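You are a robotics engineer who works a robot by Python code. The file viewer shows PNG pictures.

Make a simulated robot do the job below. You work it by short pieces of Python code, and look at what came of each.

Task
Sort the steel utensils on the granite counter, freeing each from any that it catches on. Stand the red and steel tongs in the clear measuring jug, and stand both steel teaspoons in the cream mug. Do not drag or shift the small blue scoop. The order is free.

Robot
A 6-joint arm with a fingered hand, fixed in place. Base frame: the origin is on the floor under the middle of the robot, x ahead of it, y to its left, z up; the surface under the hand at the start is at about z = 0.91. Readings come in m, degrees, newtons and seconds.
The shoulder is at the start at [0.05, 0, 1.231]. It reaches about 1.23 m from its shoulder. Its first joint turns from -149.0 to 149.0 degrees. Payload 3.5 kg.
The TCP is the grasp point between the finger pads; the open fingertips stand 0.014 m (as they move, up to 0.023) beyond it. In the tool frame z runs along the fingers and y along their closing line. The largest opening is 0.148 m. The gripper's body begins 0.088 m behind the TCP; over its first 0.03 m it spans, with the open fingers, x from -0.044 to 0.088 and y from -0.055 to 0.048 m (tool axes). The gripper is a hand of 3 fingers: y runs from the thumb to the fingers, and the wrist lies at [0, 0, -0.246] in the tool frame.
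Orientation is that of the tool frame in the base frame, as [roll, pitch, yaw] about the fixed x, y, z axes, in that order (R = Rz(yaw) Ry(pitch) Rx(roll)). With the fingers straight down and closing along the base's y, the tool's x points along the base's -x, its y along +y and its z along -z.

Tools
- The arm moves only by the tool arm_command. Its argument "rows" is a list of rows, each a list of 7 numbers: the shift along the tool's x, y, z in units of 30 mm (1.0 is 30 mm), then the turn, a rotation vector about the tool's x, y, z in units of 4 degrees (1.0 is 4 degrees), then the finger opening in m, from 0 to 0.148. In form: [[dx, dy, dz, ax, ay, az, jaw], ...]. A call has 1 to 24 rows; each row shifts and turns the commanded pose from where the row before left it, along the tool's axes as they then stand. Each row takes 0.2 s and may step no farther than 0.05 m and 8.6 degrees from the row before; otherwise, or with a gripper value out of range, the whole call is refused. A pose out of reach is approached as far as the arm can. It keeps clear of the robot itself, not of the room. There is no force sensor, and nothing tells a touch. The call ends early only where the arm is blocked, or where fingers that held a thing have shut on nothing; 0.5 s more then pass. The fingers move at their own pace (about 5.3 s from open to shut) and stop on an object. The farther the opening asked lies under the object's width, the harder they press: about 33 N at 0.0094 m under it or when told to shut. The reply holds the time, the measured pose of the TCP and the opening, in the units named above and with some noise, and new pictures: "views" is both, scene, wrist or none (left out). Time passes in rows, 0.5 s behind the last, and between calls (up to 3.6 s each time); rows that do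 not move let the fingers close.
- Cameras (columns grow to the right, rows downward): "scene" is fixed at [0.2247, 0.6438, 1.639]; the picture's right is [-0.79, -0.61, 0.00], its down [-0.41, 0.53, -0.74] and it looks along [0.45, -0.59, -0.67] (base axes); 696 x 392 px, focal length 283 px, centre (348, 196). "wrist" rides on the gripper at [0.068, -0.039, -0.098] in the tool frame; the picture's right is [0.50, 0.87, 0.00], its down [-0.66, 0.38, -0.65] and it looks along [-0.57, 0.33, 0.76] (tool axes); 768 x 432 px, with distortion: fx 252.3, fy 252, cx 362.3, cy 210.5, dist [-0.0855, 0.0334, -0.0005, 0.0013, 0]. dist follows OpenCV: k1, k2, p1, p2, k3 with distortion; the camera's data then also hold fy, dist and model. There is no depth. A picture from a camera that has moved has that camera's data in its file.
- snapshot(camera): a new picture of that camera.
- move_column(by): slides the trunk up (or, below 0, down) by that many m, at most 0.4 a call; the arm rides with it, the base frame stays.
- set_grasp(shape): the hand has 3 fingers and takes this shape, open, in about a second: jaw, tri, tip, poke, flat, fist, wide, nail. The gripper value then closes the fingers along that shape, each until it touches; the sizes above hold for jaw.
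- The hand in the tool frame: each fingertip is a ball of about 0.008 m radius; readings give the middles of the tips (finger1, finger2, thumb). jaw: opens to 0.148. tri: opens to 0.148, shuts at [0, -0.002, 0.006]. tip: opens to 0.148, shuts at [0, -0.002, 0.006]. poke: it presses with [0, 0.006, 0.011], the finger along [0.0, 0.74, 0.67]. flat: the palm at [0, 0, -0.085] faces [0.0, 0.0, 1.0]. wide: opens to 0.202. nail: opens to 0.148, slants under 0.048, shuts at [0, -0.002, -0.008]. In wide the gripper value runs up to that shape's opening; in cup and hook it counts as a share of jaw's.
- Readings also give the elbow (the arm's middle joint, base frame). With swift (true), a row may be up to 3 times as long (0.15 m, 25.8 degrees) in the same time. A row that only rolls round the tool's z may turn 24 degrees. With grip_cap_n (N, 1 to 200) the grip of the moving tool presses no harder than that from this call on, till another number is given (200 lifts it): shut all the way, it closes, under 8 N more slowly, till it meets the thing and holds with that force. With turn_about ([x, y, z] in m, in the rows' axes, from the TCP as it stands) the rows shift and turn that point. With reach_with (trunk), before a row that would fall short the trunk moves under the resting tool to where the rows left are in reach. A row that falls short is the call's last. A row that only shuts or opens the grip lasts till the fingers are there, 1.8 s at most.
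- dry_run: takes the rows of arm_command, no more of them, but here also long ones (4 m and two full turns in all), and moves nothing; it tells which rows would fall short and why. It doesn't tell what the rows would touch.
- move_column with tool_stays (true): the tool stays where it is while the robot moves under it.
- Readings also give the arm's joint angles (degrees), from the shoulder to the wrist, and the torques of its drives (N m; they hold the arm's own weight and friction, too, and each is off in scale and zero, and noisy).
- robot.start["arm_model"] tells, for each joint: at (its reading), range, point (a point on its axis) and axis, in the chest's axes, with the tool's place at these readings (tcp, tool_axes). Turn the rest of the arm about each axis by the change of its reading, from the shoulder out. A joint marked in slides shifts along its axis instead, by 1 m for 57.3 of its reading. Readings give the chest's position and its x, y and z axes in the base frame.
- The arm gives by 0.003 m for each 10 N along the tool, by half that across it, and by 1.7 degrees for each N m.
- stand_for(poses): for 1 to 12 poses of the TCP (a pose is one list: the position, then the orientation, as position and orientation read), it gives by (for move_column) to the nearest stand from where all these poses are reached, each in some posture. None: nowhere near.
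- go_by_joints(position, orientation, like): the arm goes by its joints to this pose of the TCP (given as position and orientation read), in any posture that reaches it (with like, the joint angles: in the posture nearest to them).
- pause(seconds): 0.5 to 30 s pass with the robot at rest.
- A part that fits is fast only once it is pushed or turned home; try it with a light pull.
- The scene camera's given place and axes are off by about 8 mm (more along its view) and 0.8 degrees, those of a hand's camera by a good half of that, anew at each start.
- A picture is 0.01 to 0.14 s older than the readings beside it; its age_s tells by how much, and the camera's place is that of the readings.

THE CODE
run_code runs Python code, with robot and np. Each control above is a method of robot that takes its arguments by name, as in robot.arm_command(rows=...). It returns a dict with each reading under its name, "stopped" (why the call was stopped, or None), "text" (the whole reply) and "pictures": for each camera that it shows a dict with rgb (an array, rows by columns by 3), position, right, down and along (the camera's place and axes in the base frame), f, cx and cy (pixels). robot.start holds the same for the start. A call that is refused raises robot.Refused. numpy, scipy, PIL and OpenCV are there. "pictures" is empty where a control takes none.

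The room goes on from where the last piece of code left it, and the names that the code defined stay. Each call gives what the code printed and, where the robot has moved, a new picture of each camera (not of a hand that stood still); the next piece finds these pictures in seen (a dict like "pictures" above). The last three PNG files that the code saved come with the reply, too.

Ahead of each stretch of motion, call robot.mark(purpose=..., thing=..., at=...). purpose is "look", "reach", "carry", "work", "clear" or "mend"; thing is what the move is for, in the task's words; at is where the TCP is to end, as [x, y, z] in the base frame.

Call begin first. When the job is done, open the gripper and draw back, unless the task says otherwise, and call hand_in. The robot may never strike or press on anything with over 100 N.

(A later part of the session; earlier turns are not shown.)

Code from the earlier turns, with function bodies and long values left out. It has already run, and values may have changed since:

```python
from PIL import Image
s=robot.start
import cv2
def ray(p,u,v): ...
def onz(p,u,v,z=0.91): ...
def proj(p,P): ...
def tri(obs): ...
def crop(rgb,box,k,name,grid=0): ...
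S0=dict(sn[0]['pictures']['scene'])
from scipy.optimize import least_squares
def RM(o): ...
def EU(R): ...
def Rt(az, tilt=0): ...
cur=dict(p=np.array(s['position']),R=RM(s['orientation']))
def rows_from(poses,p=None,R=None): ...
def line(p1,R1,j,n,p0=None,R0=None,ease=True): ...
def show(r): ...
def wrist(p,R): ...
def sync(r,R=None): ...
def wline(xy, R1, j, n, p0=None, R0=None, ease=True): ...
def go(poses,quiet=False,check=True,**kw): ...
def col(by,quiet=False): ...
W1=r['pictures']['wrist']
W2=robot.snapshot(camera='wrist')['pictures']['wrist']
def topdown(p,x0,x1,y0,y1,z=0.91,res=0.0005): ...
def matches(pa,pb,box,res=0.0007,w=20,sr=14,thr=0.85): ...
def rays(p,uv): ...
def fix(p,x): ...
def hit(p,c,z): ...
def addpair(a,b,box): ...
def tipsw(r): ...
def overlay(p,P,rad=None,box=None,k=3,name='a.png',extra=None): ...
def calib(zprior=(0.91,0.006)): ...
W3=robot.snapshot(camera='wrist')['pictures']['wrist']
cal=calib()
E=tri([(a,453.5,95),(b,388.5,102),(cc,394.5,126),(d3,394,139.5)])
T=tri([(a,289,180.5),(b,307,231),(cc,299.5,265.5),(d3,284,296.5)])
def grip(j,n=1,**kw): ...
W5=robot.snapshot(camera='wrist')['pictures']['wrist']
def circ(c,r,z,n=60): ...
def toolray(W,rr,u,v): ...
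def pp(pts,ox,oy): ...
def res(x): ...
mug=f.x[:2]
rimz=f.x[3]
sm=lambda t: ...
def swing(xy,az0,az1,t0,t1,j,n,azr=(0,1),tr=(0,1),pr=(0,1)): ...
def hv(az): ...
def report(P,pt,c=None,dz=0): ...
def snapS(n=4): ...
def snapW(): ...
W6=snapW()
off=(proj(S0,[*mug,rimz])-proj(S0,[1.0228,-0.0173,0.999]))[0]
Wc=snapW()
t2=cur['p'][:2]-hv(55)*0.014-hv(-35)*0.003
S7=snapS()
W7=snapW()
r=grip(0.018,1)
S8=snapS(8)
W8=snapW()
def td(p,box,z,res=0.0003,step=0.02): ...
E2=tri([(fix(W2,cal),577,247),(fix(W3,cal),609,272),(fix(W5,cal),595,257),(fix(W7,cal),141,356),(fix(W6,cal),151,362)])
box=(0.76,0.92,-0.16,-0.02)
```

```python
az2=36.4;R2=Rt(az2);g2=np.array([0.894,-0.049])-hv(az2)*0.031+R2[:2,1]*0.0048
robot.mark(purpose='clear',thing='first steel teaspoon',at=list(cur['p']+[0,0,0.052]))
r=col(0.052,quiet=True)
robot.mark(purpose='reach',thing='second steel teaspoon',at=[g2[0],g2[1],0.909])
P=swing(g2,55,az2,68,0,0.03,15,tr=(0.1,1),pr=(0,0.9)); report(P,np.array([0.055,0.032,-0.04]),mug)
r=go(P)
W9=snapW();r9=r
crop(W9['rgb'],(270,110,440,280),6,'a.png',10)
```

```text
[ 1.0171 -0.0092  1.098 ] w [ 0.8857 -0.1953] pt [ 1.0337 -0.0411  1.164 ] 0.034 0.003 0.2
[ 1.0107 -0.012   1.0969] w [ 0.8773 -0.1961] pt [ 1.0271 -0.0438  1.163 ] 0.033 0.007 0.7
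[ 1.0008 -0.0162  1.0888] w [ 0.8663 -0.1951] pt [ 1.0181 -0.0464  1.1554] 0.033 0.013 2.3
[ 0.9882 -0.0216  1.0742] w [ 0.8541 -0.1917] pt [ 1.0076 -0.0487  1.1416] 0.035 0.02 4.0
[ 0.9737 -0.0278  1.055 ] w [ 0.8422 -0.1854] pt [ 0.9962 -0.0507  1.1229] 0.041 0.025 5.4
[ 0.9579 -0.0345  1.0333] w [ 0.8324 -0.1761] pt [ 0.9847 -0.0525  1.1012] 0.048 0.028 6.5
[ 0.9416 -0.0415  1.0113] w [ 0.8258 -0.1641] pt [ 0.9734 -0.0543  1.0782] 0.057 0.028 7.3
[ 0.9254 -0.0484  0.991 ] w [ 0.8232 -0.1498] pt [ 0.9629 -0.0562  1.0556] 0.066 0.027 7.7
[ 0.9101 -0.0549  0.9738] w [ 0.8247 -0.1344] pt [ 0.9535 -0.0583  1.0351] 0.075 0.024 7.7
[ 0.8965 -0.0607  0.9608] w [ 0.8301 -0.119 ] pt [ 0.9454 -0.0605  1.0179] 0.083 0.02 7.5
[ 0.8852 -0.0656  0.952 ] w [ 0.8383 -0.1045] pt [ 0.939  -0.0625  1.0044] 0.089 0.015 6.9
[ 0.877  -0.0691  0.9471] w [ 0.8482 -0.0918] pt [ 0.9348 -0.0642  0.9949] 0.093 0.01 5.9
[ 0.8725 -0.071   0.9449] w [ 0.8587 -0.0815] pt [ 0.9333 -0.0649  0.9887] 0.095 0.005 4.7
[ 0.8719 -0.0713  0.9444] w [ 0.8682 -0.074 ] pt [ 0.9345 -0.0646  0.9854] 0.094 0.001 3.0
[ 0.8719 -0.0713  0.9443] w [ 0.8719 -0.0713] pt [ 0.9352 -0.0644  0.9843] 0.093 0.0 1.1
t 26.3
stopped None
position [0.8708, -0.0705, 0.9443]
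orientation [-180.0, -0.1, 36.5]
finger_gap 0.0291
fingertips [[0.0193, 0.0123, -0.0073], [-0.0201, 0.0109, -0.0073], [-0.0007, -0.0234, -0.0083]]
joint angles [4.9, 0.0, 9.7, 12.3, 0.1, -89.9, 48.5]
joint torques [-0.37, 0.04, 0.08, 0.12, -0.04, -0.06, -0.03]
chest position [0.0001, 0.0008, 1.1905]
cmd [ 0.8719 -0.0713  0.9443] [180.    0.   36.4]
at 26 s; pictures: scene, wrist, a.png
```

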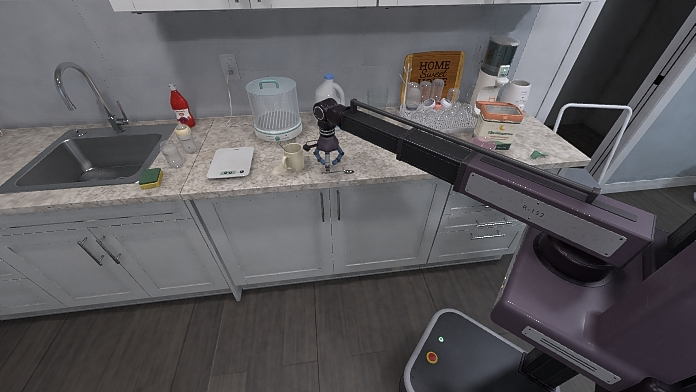

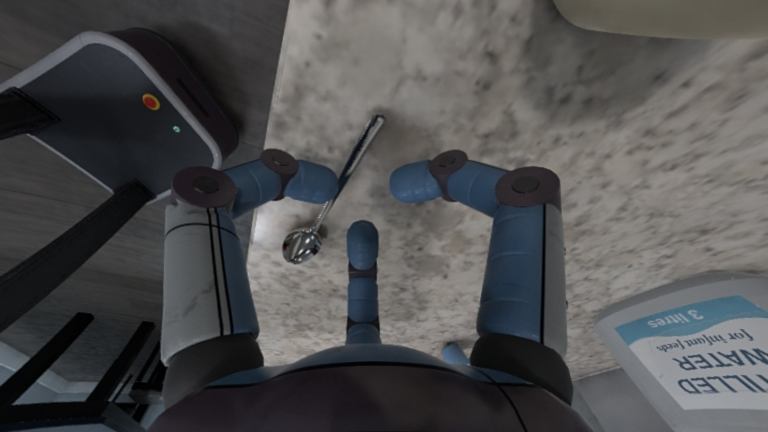

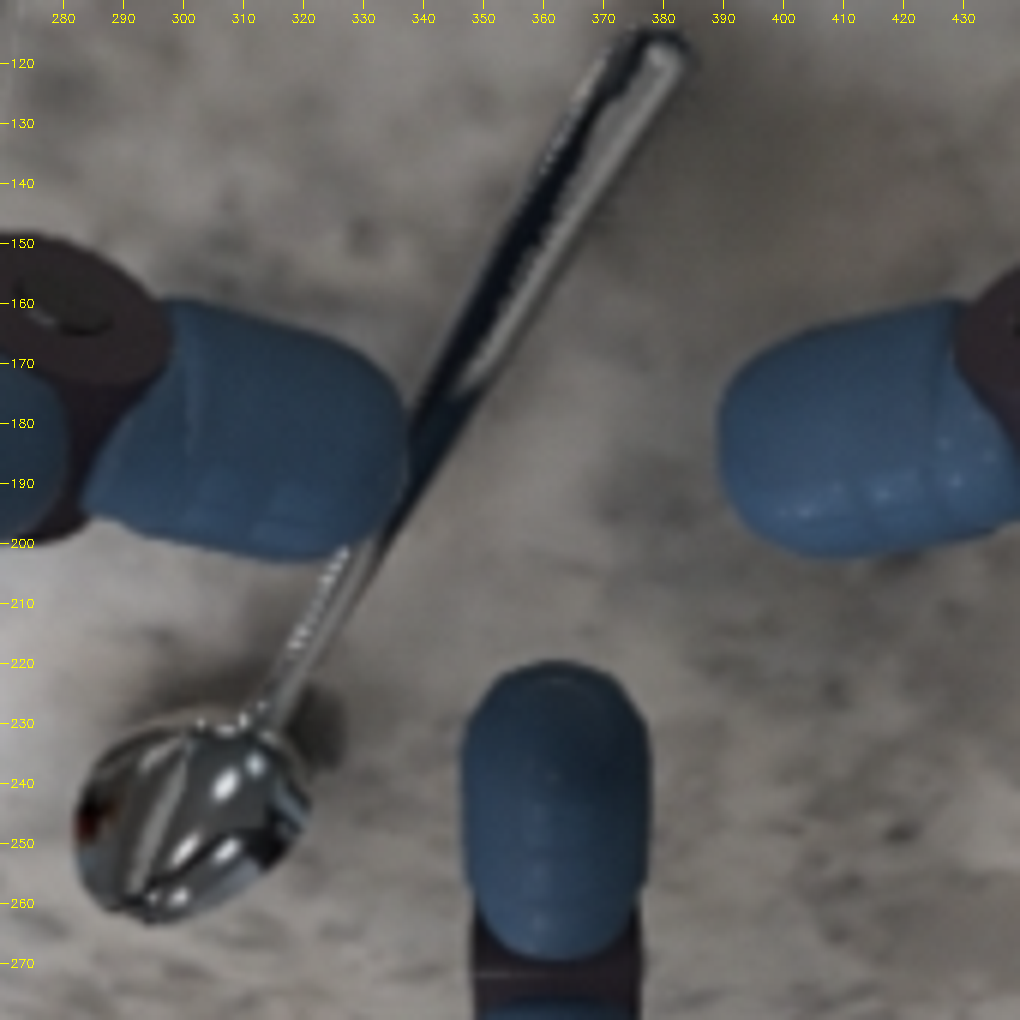

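```python
R=RM(r9['orientation']);ys=[]
for u,v,z in [(381,115,0.9135),(312,231,0.923),(291,262,0.9205)]:
    t=R.T@(onz(fix(W9,cal),u,v,z)-r9['position']);print(t);ys.append(t[1])
assert abs(np.mean(ys[:2])+0.0048)<0.002
r=col(0.9083-cur['p'][2])
r=grip(0,1,grip_cap_n=5)
W10=snapW()
crop(W10['rgb'],(230,110,500,310),5,'a.png',10)
```

```text
[ 0.0282 -0.0057  0.0308]
[-0.0627 -0.0057  0.0212]
[-0.1079 -0.006   0.0236]
t 27.3
stopped None
position [0.8715, -0.071, 0.9088]
orientation [179.9, -0.2, 36.6]
finger_gap 0.0309
fingertips [[0.0204, 0.0122, -0.0089], [-0.0204, 0.0119, -0.0091], [0.0, -0.0229, -0.0089]]
joint angles [4.9, 0.0, 9.7, 12.3, 0.1, -89.8, 48.5]
joint torques [0.11, 0.04, -1.46, -1.36, 0.0, -0.39, 0.02]
chest position [-0.0012, -0.0002, 1.1536]
cmd [ 0.8719 -0.0713  0.9083]
t 29.6
stopped None
position [0.8709, -0.0693, 0.9082]
orientation [-180.0, -0.1, 36.6]
finger_gap 0.0112
fingertips [[0.006, 0.005, -0.0104], [-0.0104, 0.0056, -0.0099], [-0.0002, -0.014, -0.0092]]
joint angles [4.9, 0.0, 9.7, 12.3, 0.2, -89.9, 48.5]
joint torques [0.16, 0.04, -1.32, -1.17, -0.1, -0.27, -0.01]
chest position [-0.0004, -0.0001, 1.1534]
cmd [ 0.8719 -0.0713  0.9083] [180.    0.   36.4]
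at 30 s; pictures: scene, wrist, a.png
```

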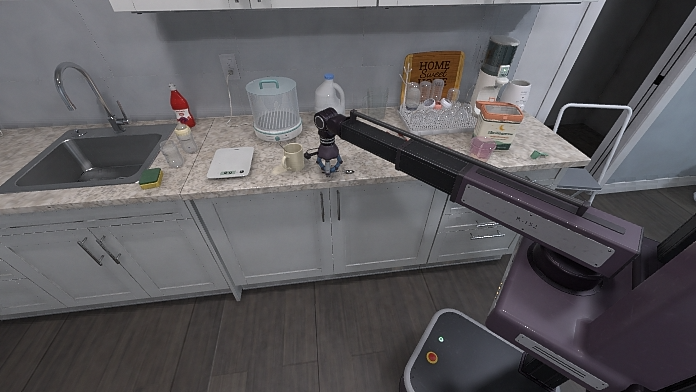

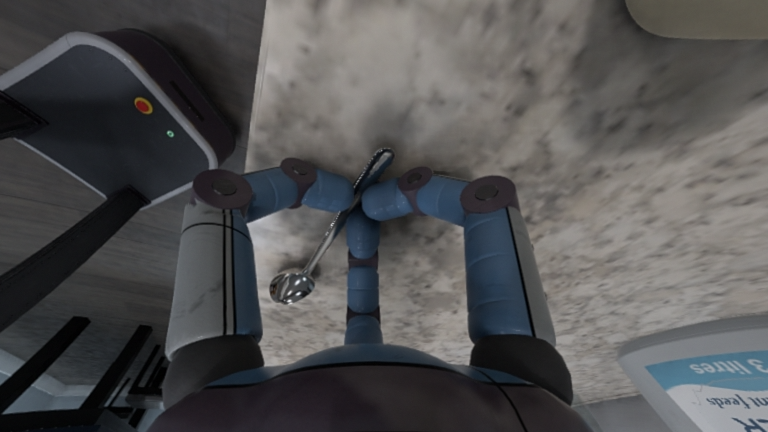

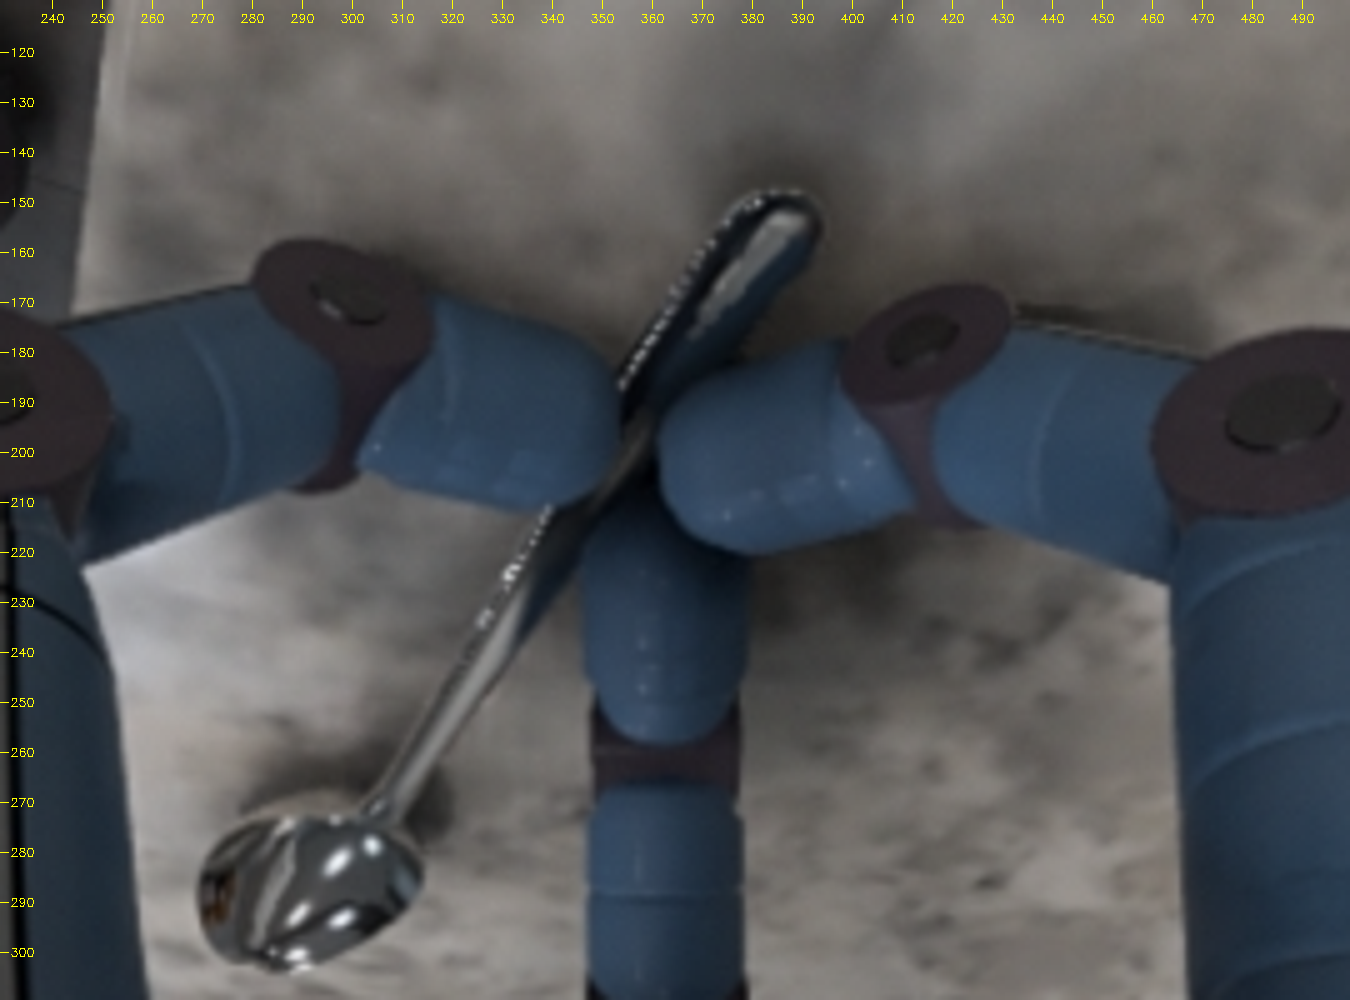

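```python
e1,_=tri([(fix(W8,cal),367,133),(S8,*(np.array((278.7,141.5))+off))]);print('spoon1 end',e1,np.degrees(np.arctan2(*(e1[:2]-mug)[::-1])),'bowl',onz(fix(W8,cal),303,247,0.93)[:2]-mug)
robot.mark(purpose='carry',thing='second steel teaspoon',at=[1.03,-0.01,1.045])
r=col(0.06)
Rm=Rt(az2,68); tgt=mug+hv(az2)*0.02+Rm[:2,1]*(0.0045+0.007)
P=swing(tgt,az2,az2,0,68,0,20,tr=(0,0.75),pr=(0.05,1)); report(P,np.array([-0.105,-0.0045,-0.005]),mug)
print([round(np.linalg.norm(q[:2]-mug),3) for q,_,_ in P])
W11=snapW();crop(W11['rgb'],(230,110,500,310),5,'a.png',10)
```

```text
spoon1 end [1.0372 0.0286 1.0457] 60.98539743533467 bowl [0.0057 0.0061]
t 30.8
stopped None
position [0.8719, -0.0704, 0.969]
orientation [-180.0, -0.1, 36.6]
finger_gap 0.0071
fingertips [[0.0047, 0.0033, -0.0087], [-0.0095, 0.005, -0.0087], [-0.0004, -0.0133, -0.0083]]
joint angles [5.0, 0.0, 9.7, 12.3, 0.1, -89.9, 48.4]
joint torques [0.2, 0.04, 0.48, 0.28, 0.03, -0.04, -0.01]
chest position [0.0013, 0.0002, 1.2155]
cmd [ 0.8719 -0.0713  0.9683]
[ 0.8719 -0.0713  0.9683] w [ 0.8689 -0.0735] pt [ 0.7847 -0.13    0.9717] 0.257 0.0 0.9
[ 0.8732 -0.0708  0.9687] w [ 0.8618 -0.0792] pt [ 0.7859 -0.1295  0.9676] 0.255 0.001 2.4
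[ 0.877  -0.0694  0.9702] w [ 0.8526 -0.0874] pt [ 0.7899 -0.128   0.9622] 0.251 0.004 3.8
[ 0.8829 -0.0672  0.9736] w [ 0.842  -0.0974] pt [ 0.7967 -0.1252  0.9568] 0.244 0.007 4.9
[ 0.8907 -0.0644  0.9798] w [ 0.8308 -0.1086] pt [ 0.8063 -0.1211  0.9528] 0.233 0.01 5.7
[ 0.9001 -0.061   0.9894] w [ 0.8199 -0.1201] pt [ 0.8185 -0.1155  0.9514] 0.22 0.014 6.3
[ 0.9108 -0.0571  1.0025] w [ 0.8101 -0.1313] pt [ 0.8333 -0.1086  0.9534] 0.204 0.017 6.7
[ 0.9225 -0.0528  1.0188] w [ 0.8024 -0.1414] pt [ 0.8502 -0.1005  0.959 ] 0.185 0.02 6.8
[ 0.9349 -0.0483  1.0374] w [ 0.7973 -0.1497] pt [ 0.8687 -0.0915  0.968 ] 0.164 0.023 6.7
[ 0.9477 -0.0436  1.0573] w [ 0.7954 -0.1559] pt [ 0.888  -0.0821  0.9796] 0.143 0.024 6.3
[ 0.9607 -0.0389  1.0769] w [ 0.7966 -0.1599] pt [ 0.9075 -0.0725  0.9925] 0.121 0.024 5.7
[ 0.9735 -0.0342  1.0946] w [ 0.8007 -0.1617] pt [ 0.9263 -0.0635  1.0053] 0.1 0.022 4.9
[ 0.9859 -0.0297  1.109 ] w [ 0.8072 -0.1615] pt [ 0.9435 -0.0554  1.0162] 0.081 0.02 3.8
[ 0.9976 -0.0255  1.1185] w [ 0.8154 -0.1598] pt [ 0.9584 -0.0488  1.0237] 0.065 0.016 2.4
[ 1.0083 -0.0216  1.122 ] w [ 0.825  -0.1568] pt [ 0.9703 -0.0441  1.0265] 0.053 0.012 0.9
[ 1.0177 -0.0182  1.122 ] w [ 0.8343 -0.1534] pt [ 0.9796 -0.0406  1.0265] 0.043 0.01 0.0
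[ 1.0255 -0.0153  1.122 ] w [ 0.8421 -0.1505] pt [ 0.9874 -0.0378  1.0265] 0.035 0.008 0.0
[ 1.0314 -0.0132  1.122 ] w [ 0.8481 -0.1484] pt [ 0.9934 -0.0356  1.0265] 0.03 0.006 0.0
[ 1.0352 -0.0118  1.122 ] w [ 0.8518 -0.147 ] pt [ 0.9971 -0.0343  1.0265] 0.026 0.004 0.0
[ 1.0365 -0.0113  1.122 ] w [ 0.8532 -0.1465] pt [ 0.9985 -0.0338  1.0265] 0.025 0.001 0.0
[np.float64(0.153), np.float64(0.151), np.float64(0.147), np.float64(0.141), np.float64(0.133), np.float64(0.123), np.float64(0.112), np.float64(0.099), np.float64(0.086), np.float64(0.072), np.float64(0.059), np.float64(0.045), np.float64(0.032), np.float64(0.02), np.float64(0.009), np.float64(0.006), np.float64(0.012), np.float64(0.018), np.float64(0.022), np.float64(0.023)]
at 31 s; pictures: scene, wrist, a.png
```

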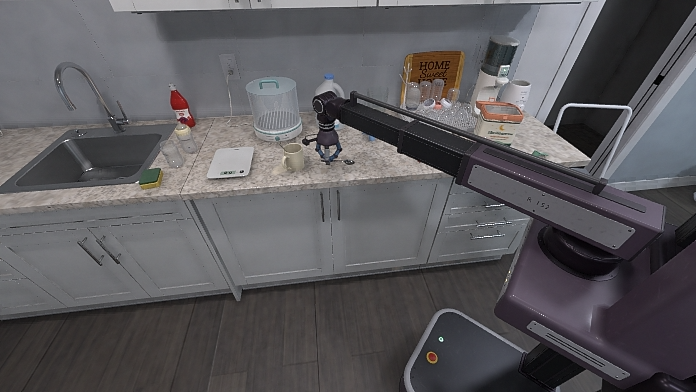

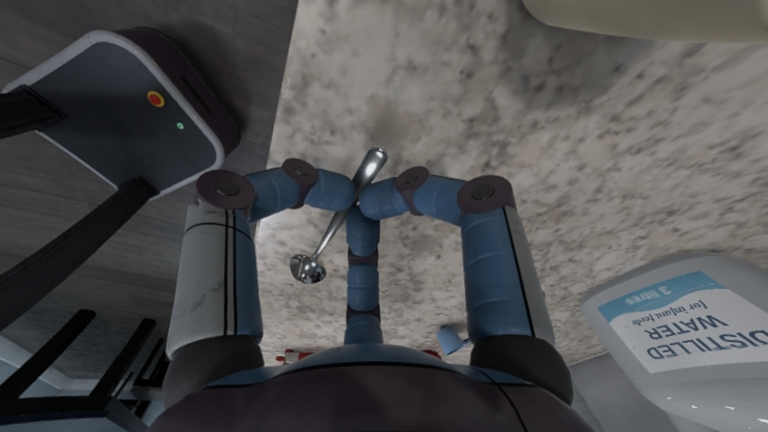

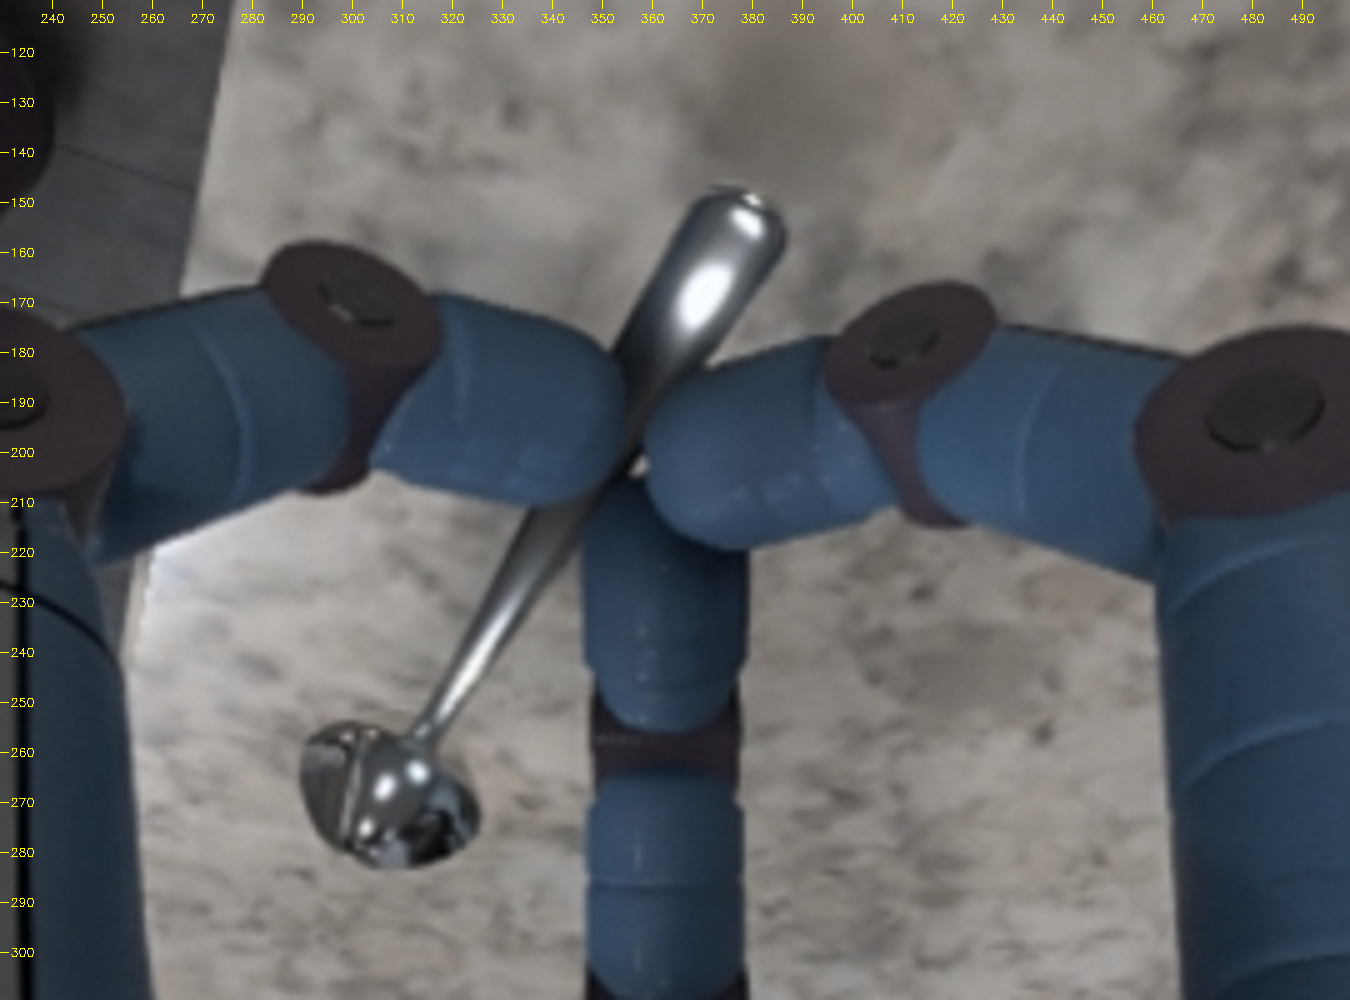

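```python
tgt=mug+hv(az2)*0.02+Rm[:2,1]*0.006
r=go(swing(tgt,az2,az2,0,68,0,18,tr=(0,0.75),pr=(0.05,1)))
S12=snapS();W12=snapW();r12=r
crop(S12['rgb'],(260,90,360,180),11,'a.png',10)
overlay(fix(W12,cal),circ(mug,0.0386,rimz),None,(200,110,520,380),4,'b.png')
```

```text
t 34.6
stopped None
position [1.0313, -0.0059, 1.1218]
orientation [-179.4, -67.9, 36.0]
finger_gap 0.0072
fingertips [[0.0047, 0.0033, -0.0087], [-0.0095, 0.005, -0.0087], [-0.0004, -0.0133, -0.0083]]
joint angles [10.0, 0.0, 9.4, 11.8, 60.8, -50.4, 19.8]
joint torques [-0.55, 0.05, 0.2, 0.2, 0.75, 0.38, 0.03]
chest position [0.0014, 0.0002, 1.2153]
cmd [ 1.0333 -0.0069  1.122 ] [180.  -68.   36.4]
at 35 s; pictures: scene, wrist, a.png, b.png
```

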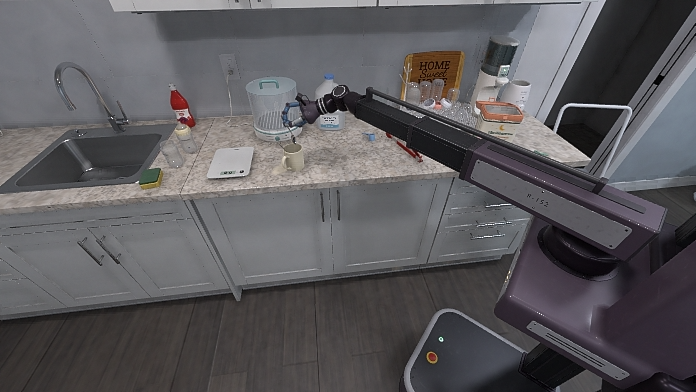

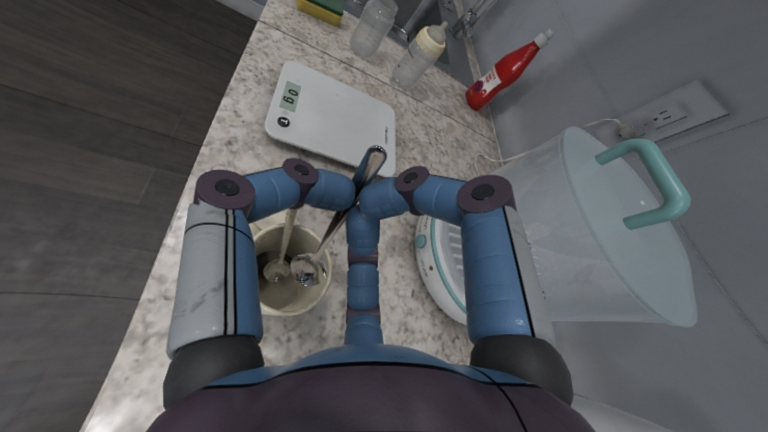

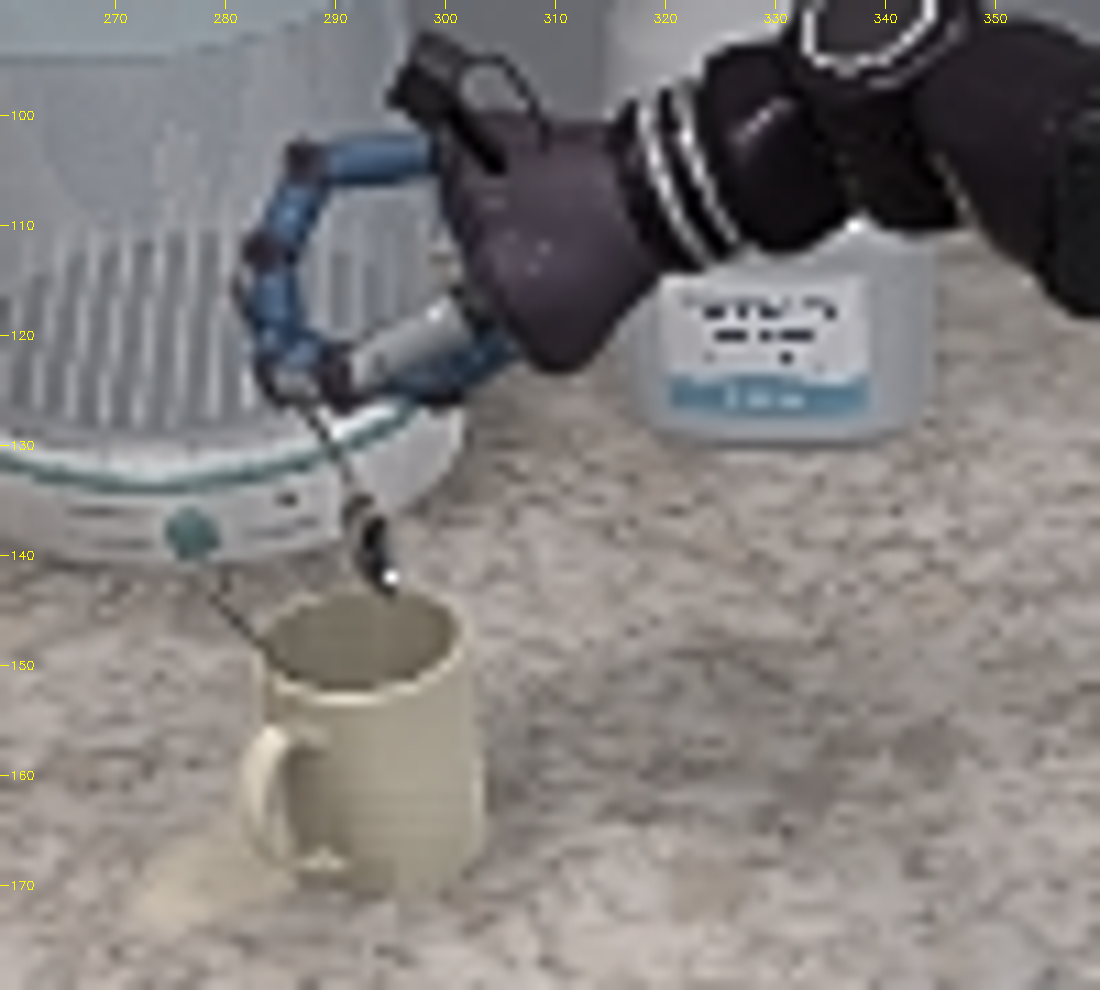

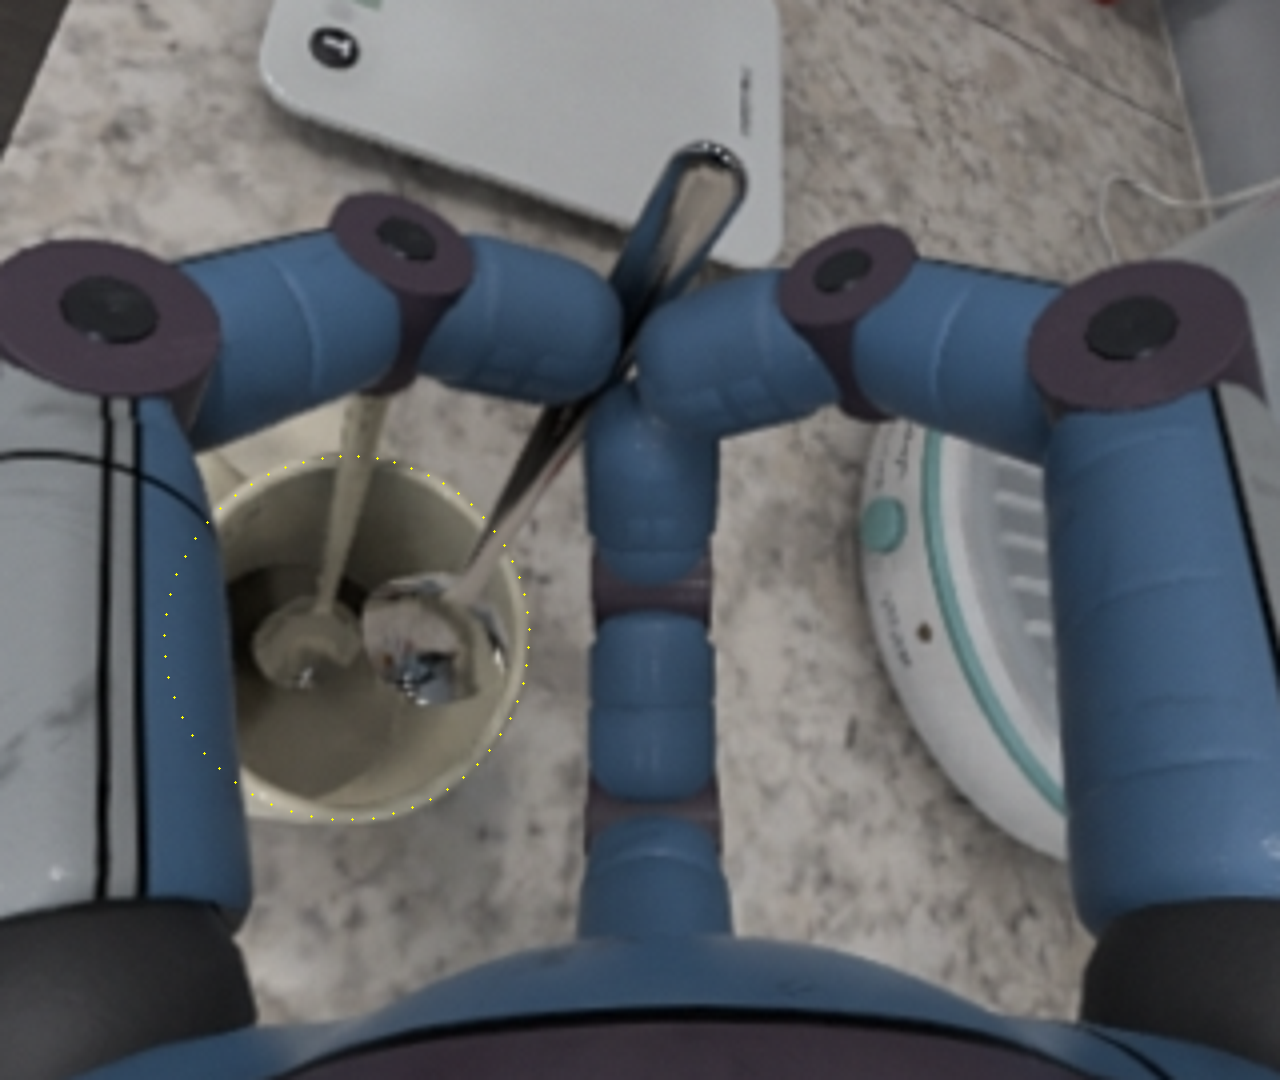

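```python
X,e=tri([(fix(W12,cal),303,283),(S12,*(np.array((295,143.5))+off))]);print(X,e,(X[:2]-mug)@hv(az2),(X[:2]-mug)@hv(az2-90))
assert np.linalg.norm(X[:2]-mug)<0.022
r=col(1.046-cur['p'][2])
robot.mark(purpose='clear',thing='second steel teaspoon',at=list(cur['p']))
r=grip(0.018,1)
S13=snapS(8);W13=snapW();r13=r
crop(S13['rgb'],(260,100,360,180),12,'a.png',10)
```

```text
[ 1.0108 -0.0309  1.0178] [0.0002, 0.0002] -0.012295692417509912 0.012014661232401375
t 36.1
stopped None
position [1.0312, -0.004, 1.0461]
orientation [-179.5, -68.0, 36.1]
finger_gap 0.0072
fingertips [[0.0047, 0.0033, -0.0087], [-0.0095, 0.005, -0.0087], [-0.0004, -0.0133, -0.0083]]
joint angles [10.0, 0.0, 9.4, 11.8, 60.9, -50.4, 19.7]
joint torques [0.45, 0.04, -0.2, -0.16, 0.65, 0.22, 0.07]
chest position [-0.0002, -0.0008, 1.1379]
cmd [ 1.0333 -0.0069  1.046 ]
t 37.0
stopped None
position [1.0311, -0.004, 1.046]
orientation [-179.5, -67.9, 36.1]
finger_gap 0.0184
fingertips [[0.0147, 0.0079, -0.0089], [-0.0139, 0.0086, -0.0084], [0.0, -0.0163, -0.0081]]
joint angles [10.0, 0.0, 9.4, 11.8, 60.8, -50.4, 19.8]
joint torques [-0.01, 0.04, 0.2, 0.22, 0.71, 0.29, 0.02]
chest position [-0.0002, -0.0008, 1.138]
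cmd [ 1.0333 -0.0069  1.046 ] [180.  -68.   36.4]
at 37 s; pictures: scene, wrist, a.png
```

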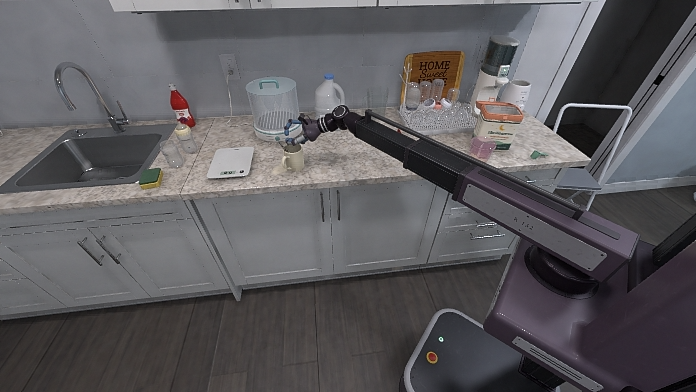

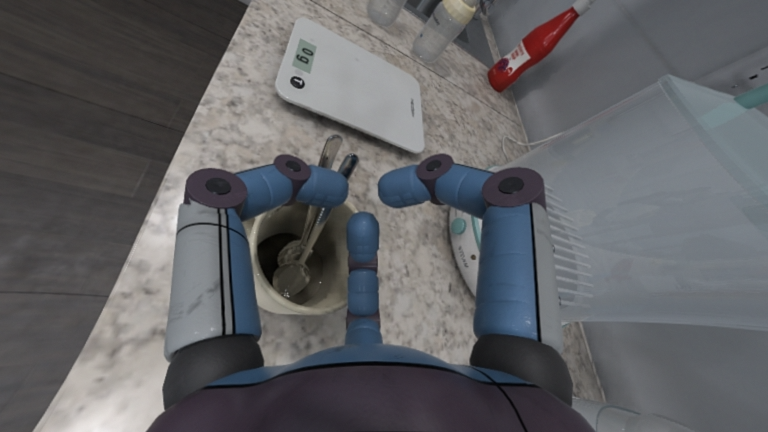

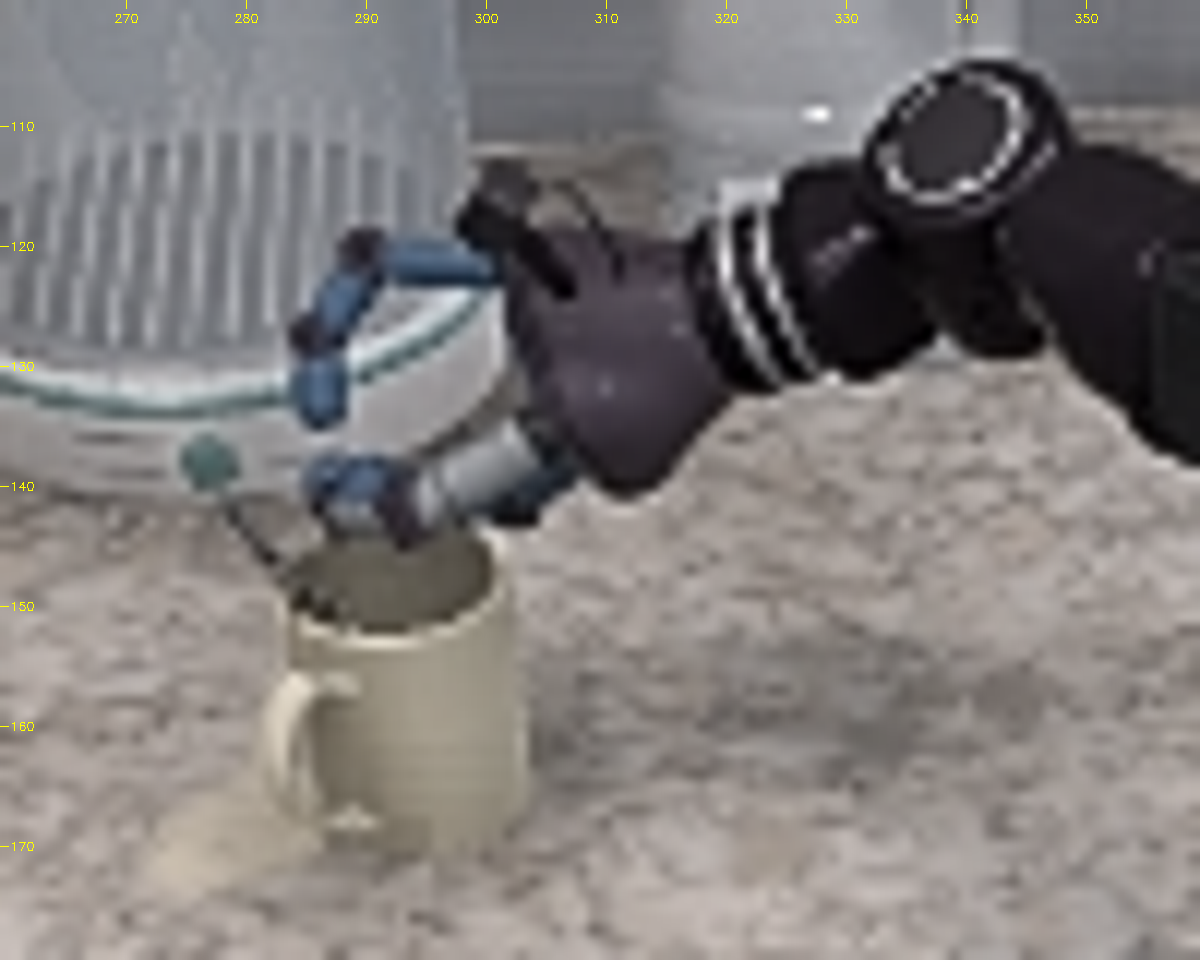

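```python
S13=snapS(20)
def ab(X): return np.array([X[:2]@hv(45),X[:2]@hv(-45),X[2]])
def onb(p,u,v,b):
    o,d=ray(p,u,v);n=np.r_[hv(-45),0];return o+d*(b-o@n)/(d@n)
print('edge',ab(onz(S0,270,185.5)),ab(onz(S0,390,176.5)),ab(onz(S0,470,169)))
print('wall',ab(onz(S13,392,106.3)),ab(onz(S13,305,111.5)),ab(onz(S13,355,108.5)))
g=S13['rgb'];c=g[70:130,350:410];c=(c-c[:30].mean((0,1)))*7+128
full=np.zeros_like(g);full[70:130,350:410]=c
crop(full,(350,70,410,130),16,'a.png',10)
crop(g,(80,0,696,130),3,'b.png',20)
ims=[np.array(Image.fromarray(W['rgb']).crop((0,0,256,432)).resize((640,1080),Image.BICUBIC)) for W in (W1,W2,W5)]
Image.fromarray(np.hstack(ims)).save('c.png')
```

```text
edge [0.8086 0.6102 0.91  ] [0.3172 0.6034 0.91  ] [-0.0366  0.6088  0.91  ]
wall [0.1423 1.2604 0.91  ] [0.6556 1.2594 0.91  ] [0.3645 1.2601 0.91  ]
at 37 s; pictures: a.png, b.png, c.png
```

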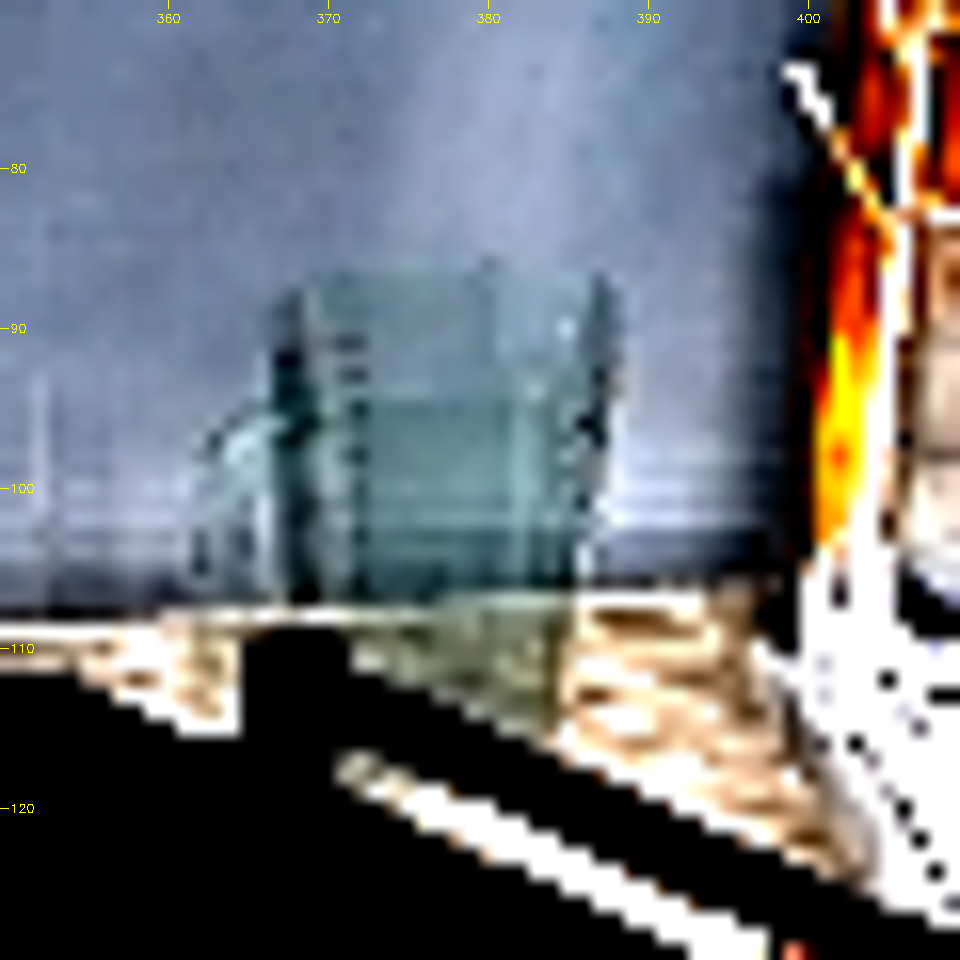

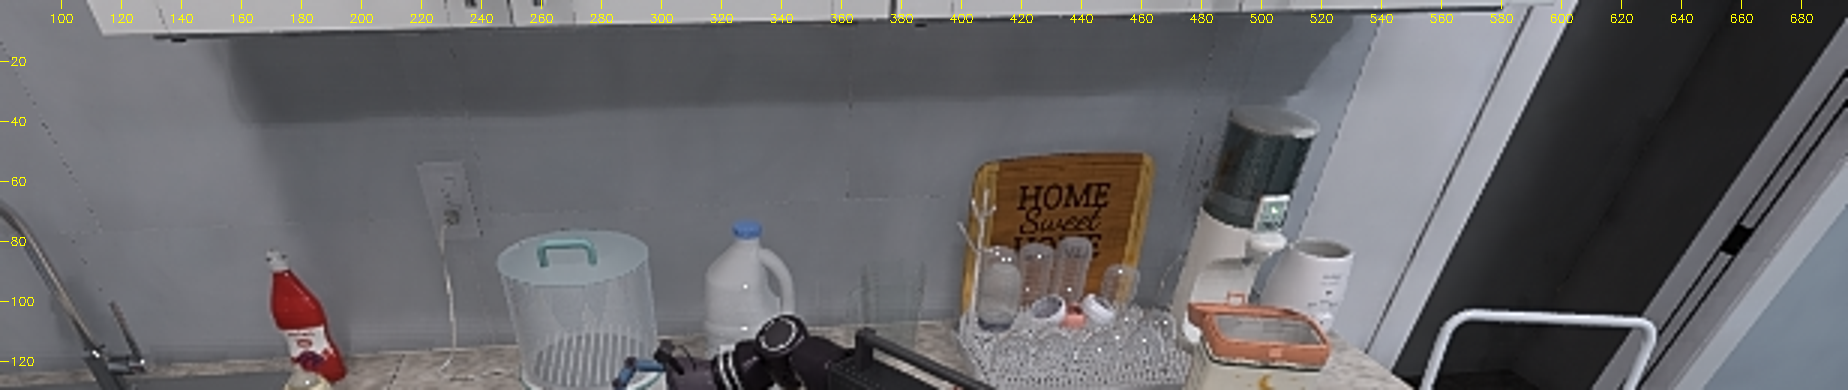

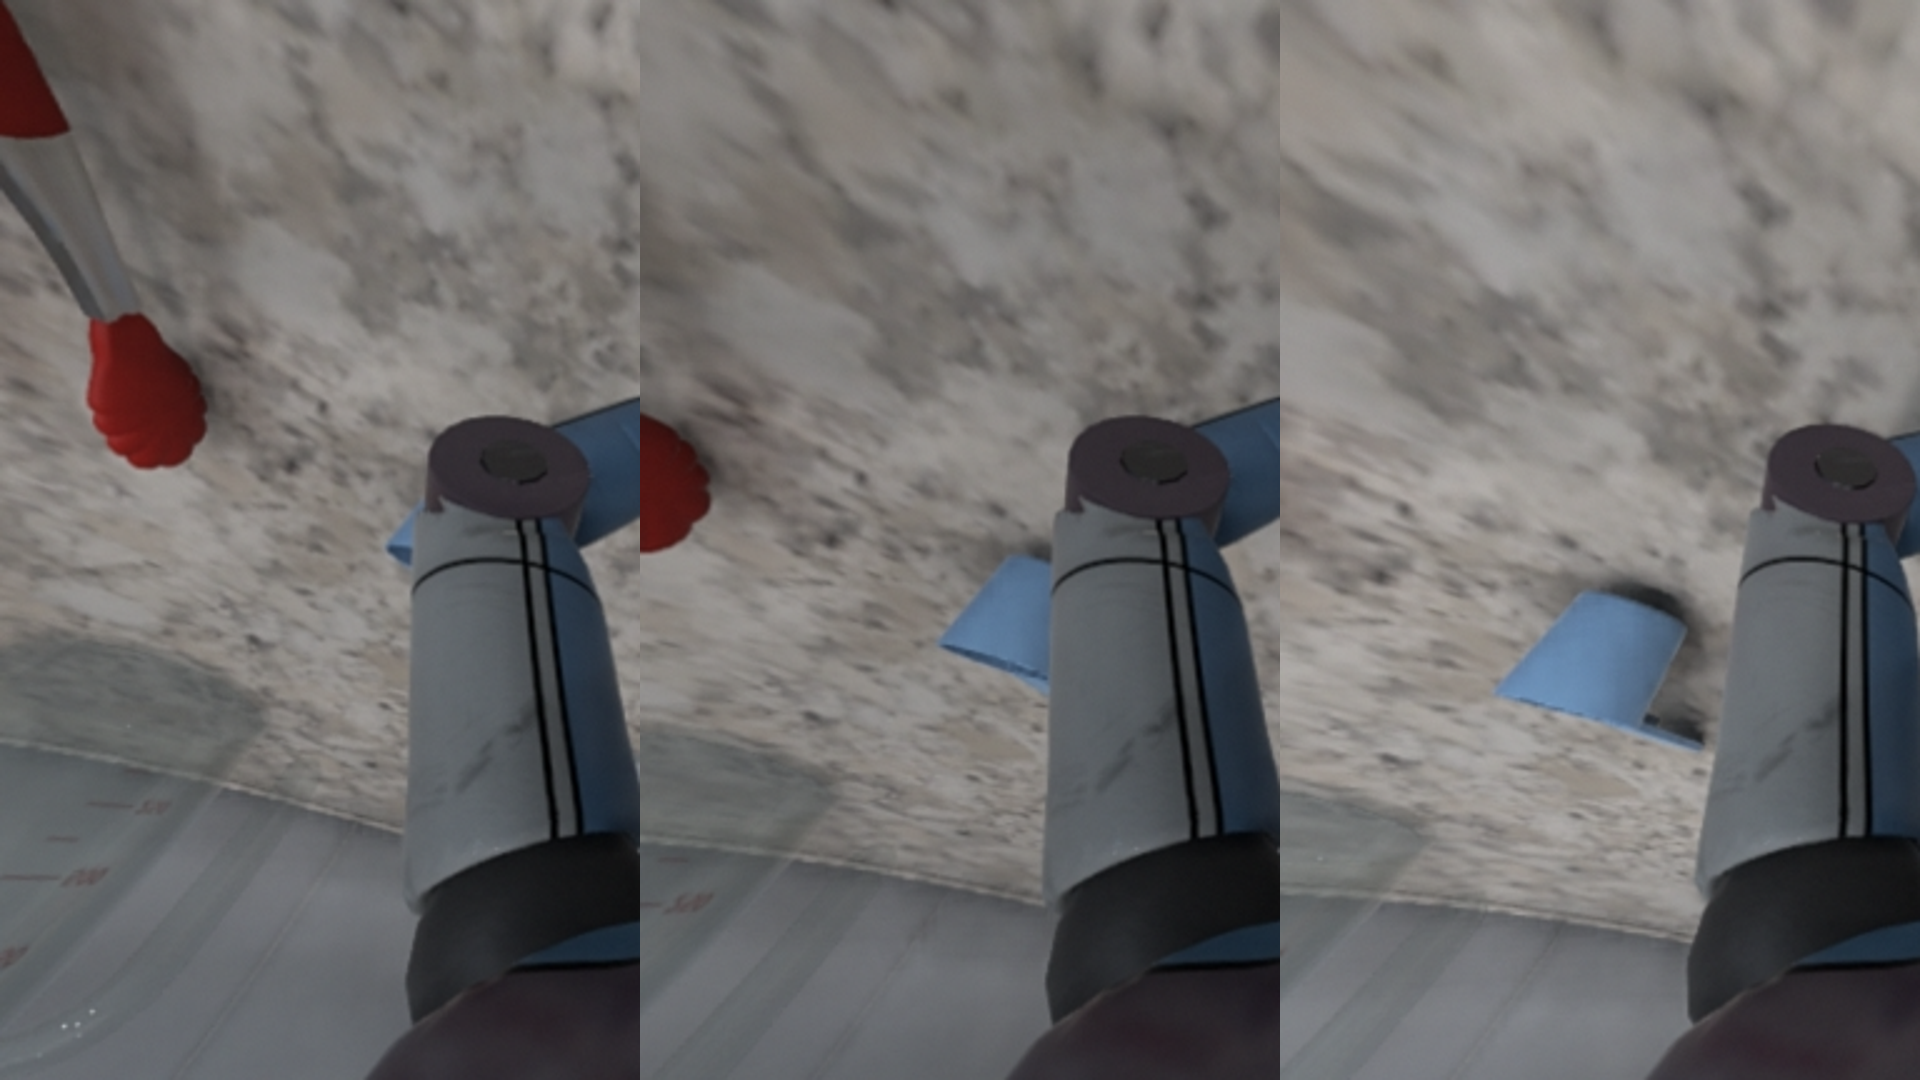

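```python
known=[(E[0],(365.2,162.3)),(np.array([0.894,-0.049,0.913]),(321.5,172.7)),(np.array([0.784,-0.130,0.921]),(353.5,171.2)),(np.r_[mug,rimz],proj(S0,[1.0228,-0.0173,0.999])[0]),(T[0],(353.5,145.8))]
known+=list(zip(tipsw(s),[(368,150.5),(341.5,139.7)]))
def res(x): return np.concatenate([x[:3]/np.radians(0.8),x[3:]/0.008]+[(proj(fix(S0,x),P)[0]-uv)/0.4 for P,uv in known])
f=least_squares(res,np.zeros(6),x_scale=0.01);calS=f.x;print(calS,f.fun)
SS=fix(S13,calS)
print('wall',ab(onz(SS,392,106.3)),ab(onz(fix(W1,cal),0,296)),ab(onz(fix(W1,cal),160,332)),'edge',ab(onz(SS,390,176.5)),ab(onz(fix(W9,cal),275,80)))
pts=np.array([onz(fix(W1,cal),X/2.5,Y/2.5) for X,Y in [(0,655),(70,635),(150,650),(210,675),(262,712)]]);print(pts)
rimj=[(366.5,90.5),(369,87),(377,85.8),(385,86.3),(388,88.5),(385,92.5),(377,94.3),(370,93.8)]
def res(x):
    cx,cy,rb,rt,h=x
    o=[np.linalg.norm(p[:2]-[cx,cy])-rb for p in pts]+[np.linalg.norm(onz(SS,u,v,h)[:2]-[cx,cy])-rt for u,v in rimj]
    o.append((proj(SS,circ((cx,cy),rb,0.91))[:,0].max()-384)*0.005)
    return o
f=least_squares(res,[0.97,-0.63,0.045,0.055,1.06]);jug=f.x;print('jug',jug,ab(np.r_[jug[:2],0]),np.array(f.fun))
for b in (0.88,0.9,0.92,0.95,1.0): print('cupboard lower edge',b,onb(SS,378,8,b)[2],ab(onb(SS,113,11,b)),ab(onb(SS,597,1,b)))
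for n,(u,v,z) in dict(t1=(386,132,.927),t2=(398,129.5,.927),h1=(415,156,.923),h2=(420,157,.923),ring=(420,160.5,.92),rackFL=(410,133,.91),rackBL=(399,113,.91),pole=(404,113,.92),tinL=(476,141,.91)).items(): X=onz(SS,u,v,z);print(n,X,ab(X))
print('pole top',ab(onb(SS,408,63,1.17)),ab(onb(SS,399,73.5,1.17)),'water top',onb(SS,329,74,1.1),ab(onb(SS,344.5,100,1.1)))
crop(S12['rgb'],(360,105,460,175),12,'a.png',10)
overlay(fix(W1,cal),np.vstack([circ(jug,jug[2],0.91),circ(jug,jug[3],jug[4])]),None,(0,200,250,432),4,'b.png')
```

```text
[-0.0008 -0.0003  0.0053  0.0014 -0.001   0.0048] [-0.0601 -0.0213  0.3825  0.1786 -0.1286  0.6051 -0.3646 -0.302  -0.7672
 -1.1663  0.4237 -0.7973  0.1821  0.4682 -0.2926 -0.6959  0.7612  0.9086
  0.0435  1.5414]
wall [0.1414 1.2522 0.91  ] [0.2191 1.2514 0.91  ] [0.4082 1.2509 0.91  ] edge [0.3169 0.6014 0.91  ] [0.5908 0.6071 0.91  ]
[[ 0.9653 -0.6593  0.91  ]
 [ 0.9521 -0.6207  0.91  ]
 [ 0.9646 -0.5982  0.91  ]
 [ 0.9856 -0.5871  0.91  ]
 [ 1.02   -0.5857  0.91  ]]
jug [ 0.9993 -0.6293  0.0466  0.0591  1.054 ] [0.2617 1.1516 0.    ] [-0.0012  0.0014 -0.     -0.0022  0.0016 -0.0018 -0.0027 -0.0038  0.0069
  0.0018 -0.0071 -0.0002  0.0069 -0.0005]
cupboard lower edge 0.88 1.4577711865356506 [1.2178 0.88   1.4709] [-0.5174  0.88    1.4595]
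cupboard lower edge 0.9 1.454721521927819 [1.2281 0.9    1.4681] [-0.5366  0.9     1.4565]
cupboard lower edge 0.92 1.4516718573199872 [1.2385 0.92   1.4652] [-0.5559  0.92    1.4535]
cupboard lower edge 0.95 1.4470973604082393 [1.254 0.95  1.461] [-0.5848  0.95    1.449 ]
cupboard lower edge 1.0 1.43947319888866 [1.2798 1.     1.4539] [-0.633   1.      1.4414]
t1 [ 0.8406 -0.479   0.927 ] [0.2557 0.9331 0.927 ]
t2 [ 0.8053 -0.5367  0.927 ] [0.1899 0.949  0.927 ]
h1 [ 0.629  -0.3802  0.923 ] [0.176  0.7136 0.923 ]
h2 [ 0.6077 -0.3863  0.923 ] [0.1565 0.7029 0.923 ]
ring [ 0.597  -0.3661  0.92  ] [0.1633 0.681  0.92  ]
rackFL [ 0.7526 -0.5699  0.91  ] [0.1291 0.9351 0.91  ]
rackBL [ 0.9089 -0.7335  0.91  ] [0.1241 1.1613 0.91  ]
pole [ 0.8772 -0.7312  0.92  ] [0.1032 1.1373 0.92  ]
tinL [ 0.4592 -0.6928  0.91  ] [-0.1652  0.8146  0.91  ]
pole top [0.1065 1.17   1.1746] [0.1474 1.17   1.1251] water top [ 1.1416 -0.414   1.1645] [0.4417 1.1    1.032 ]
at 37 s; pictures: a.png, b.png
```

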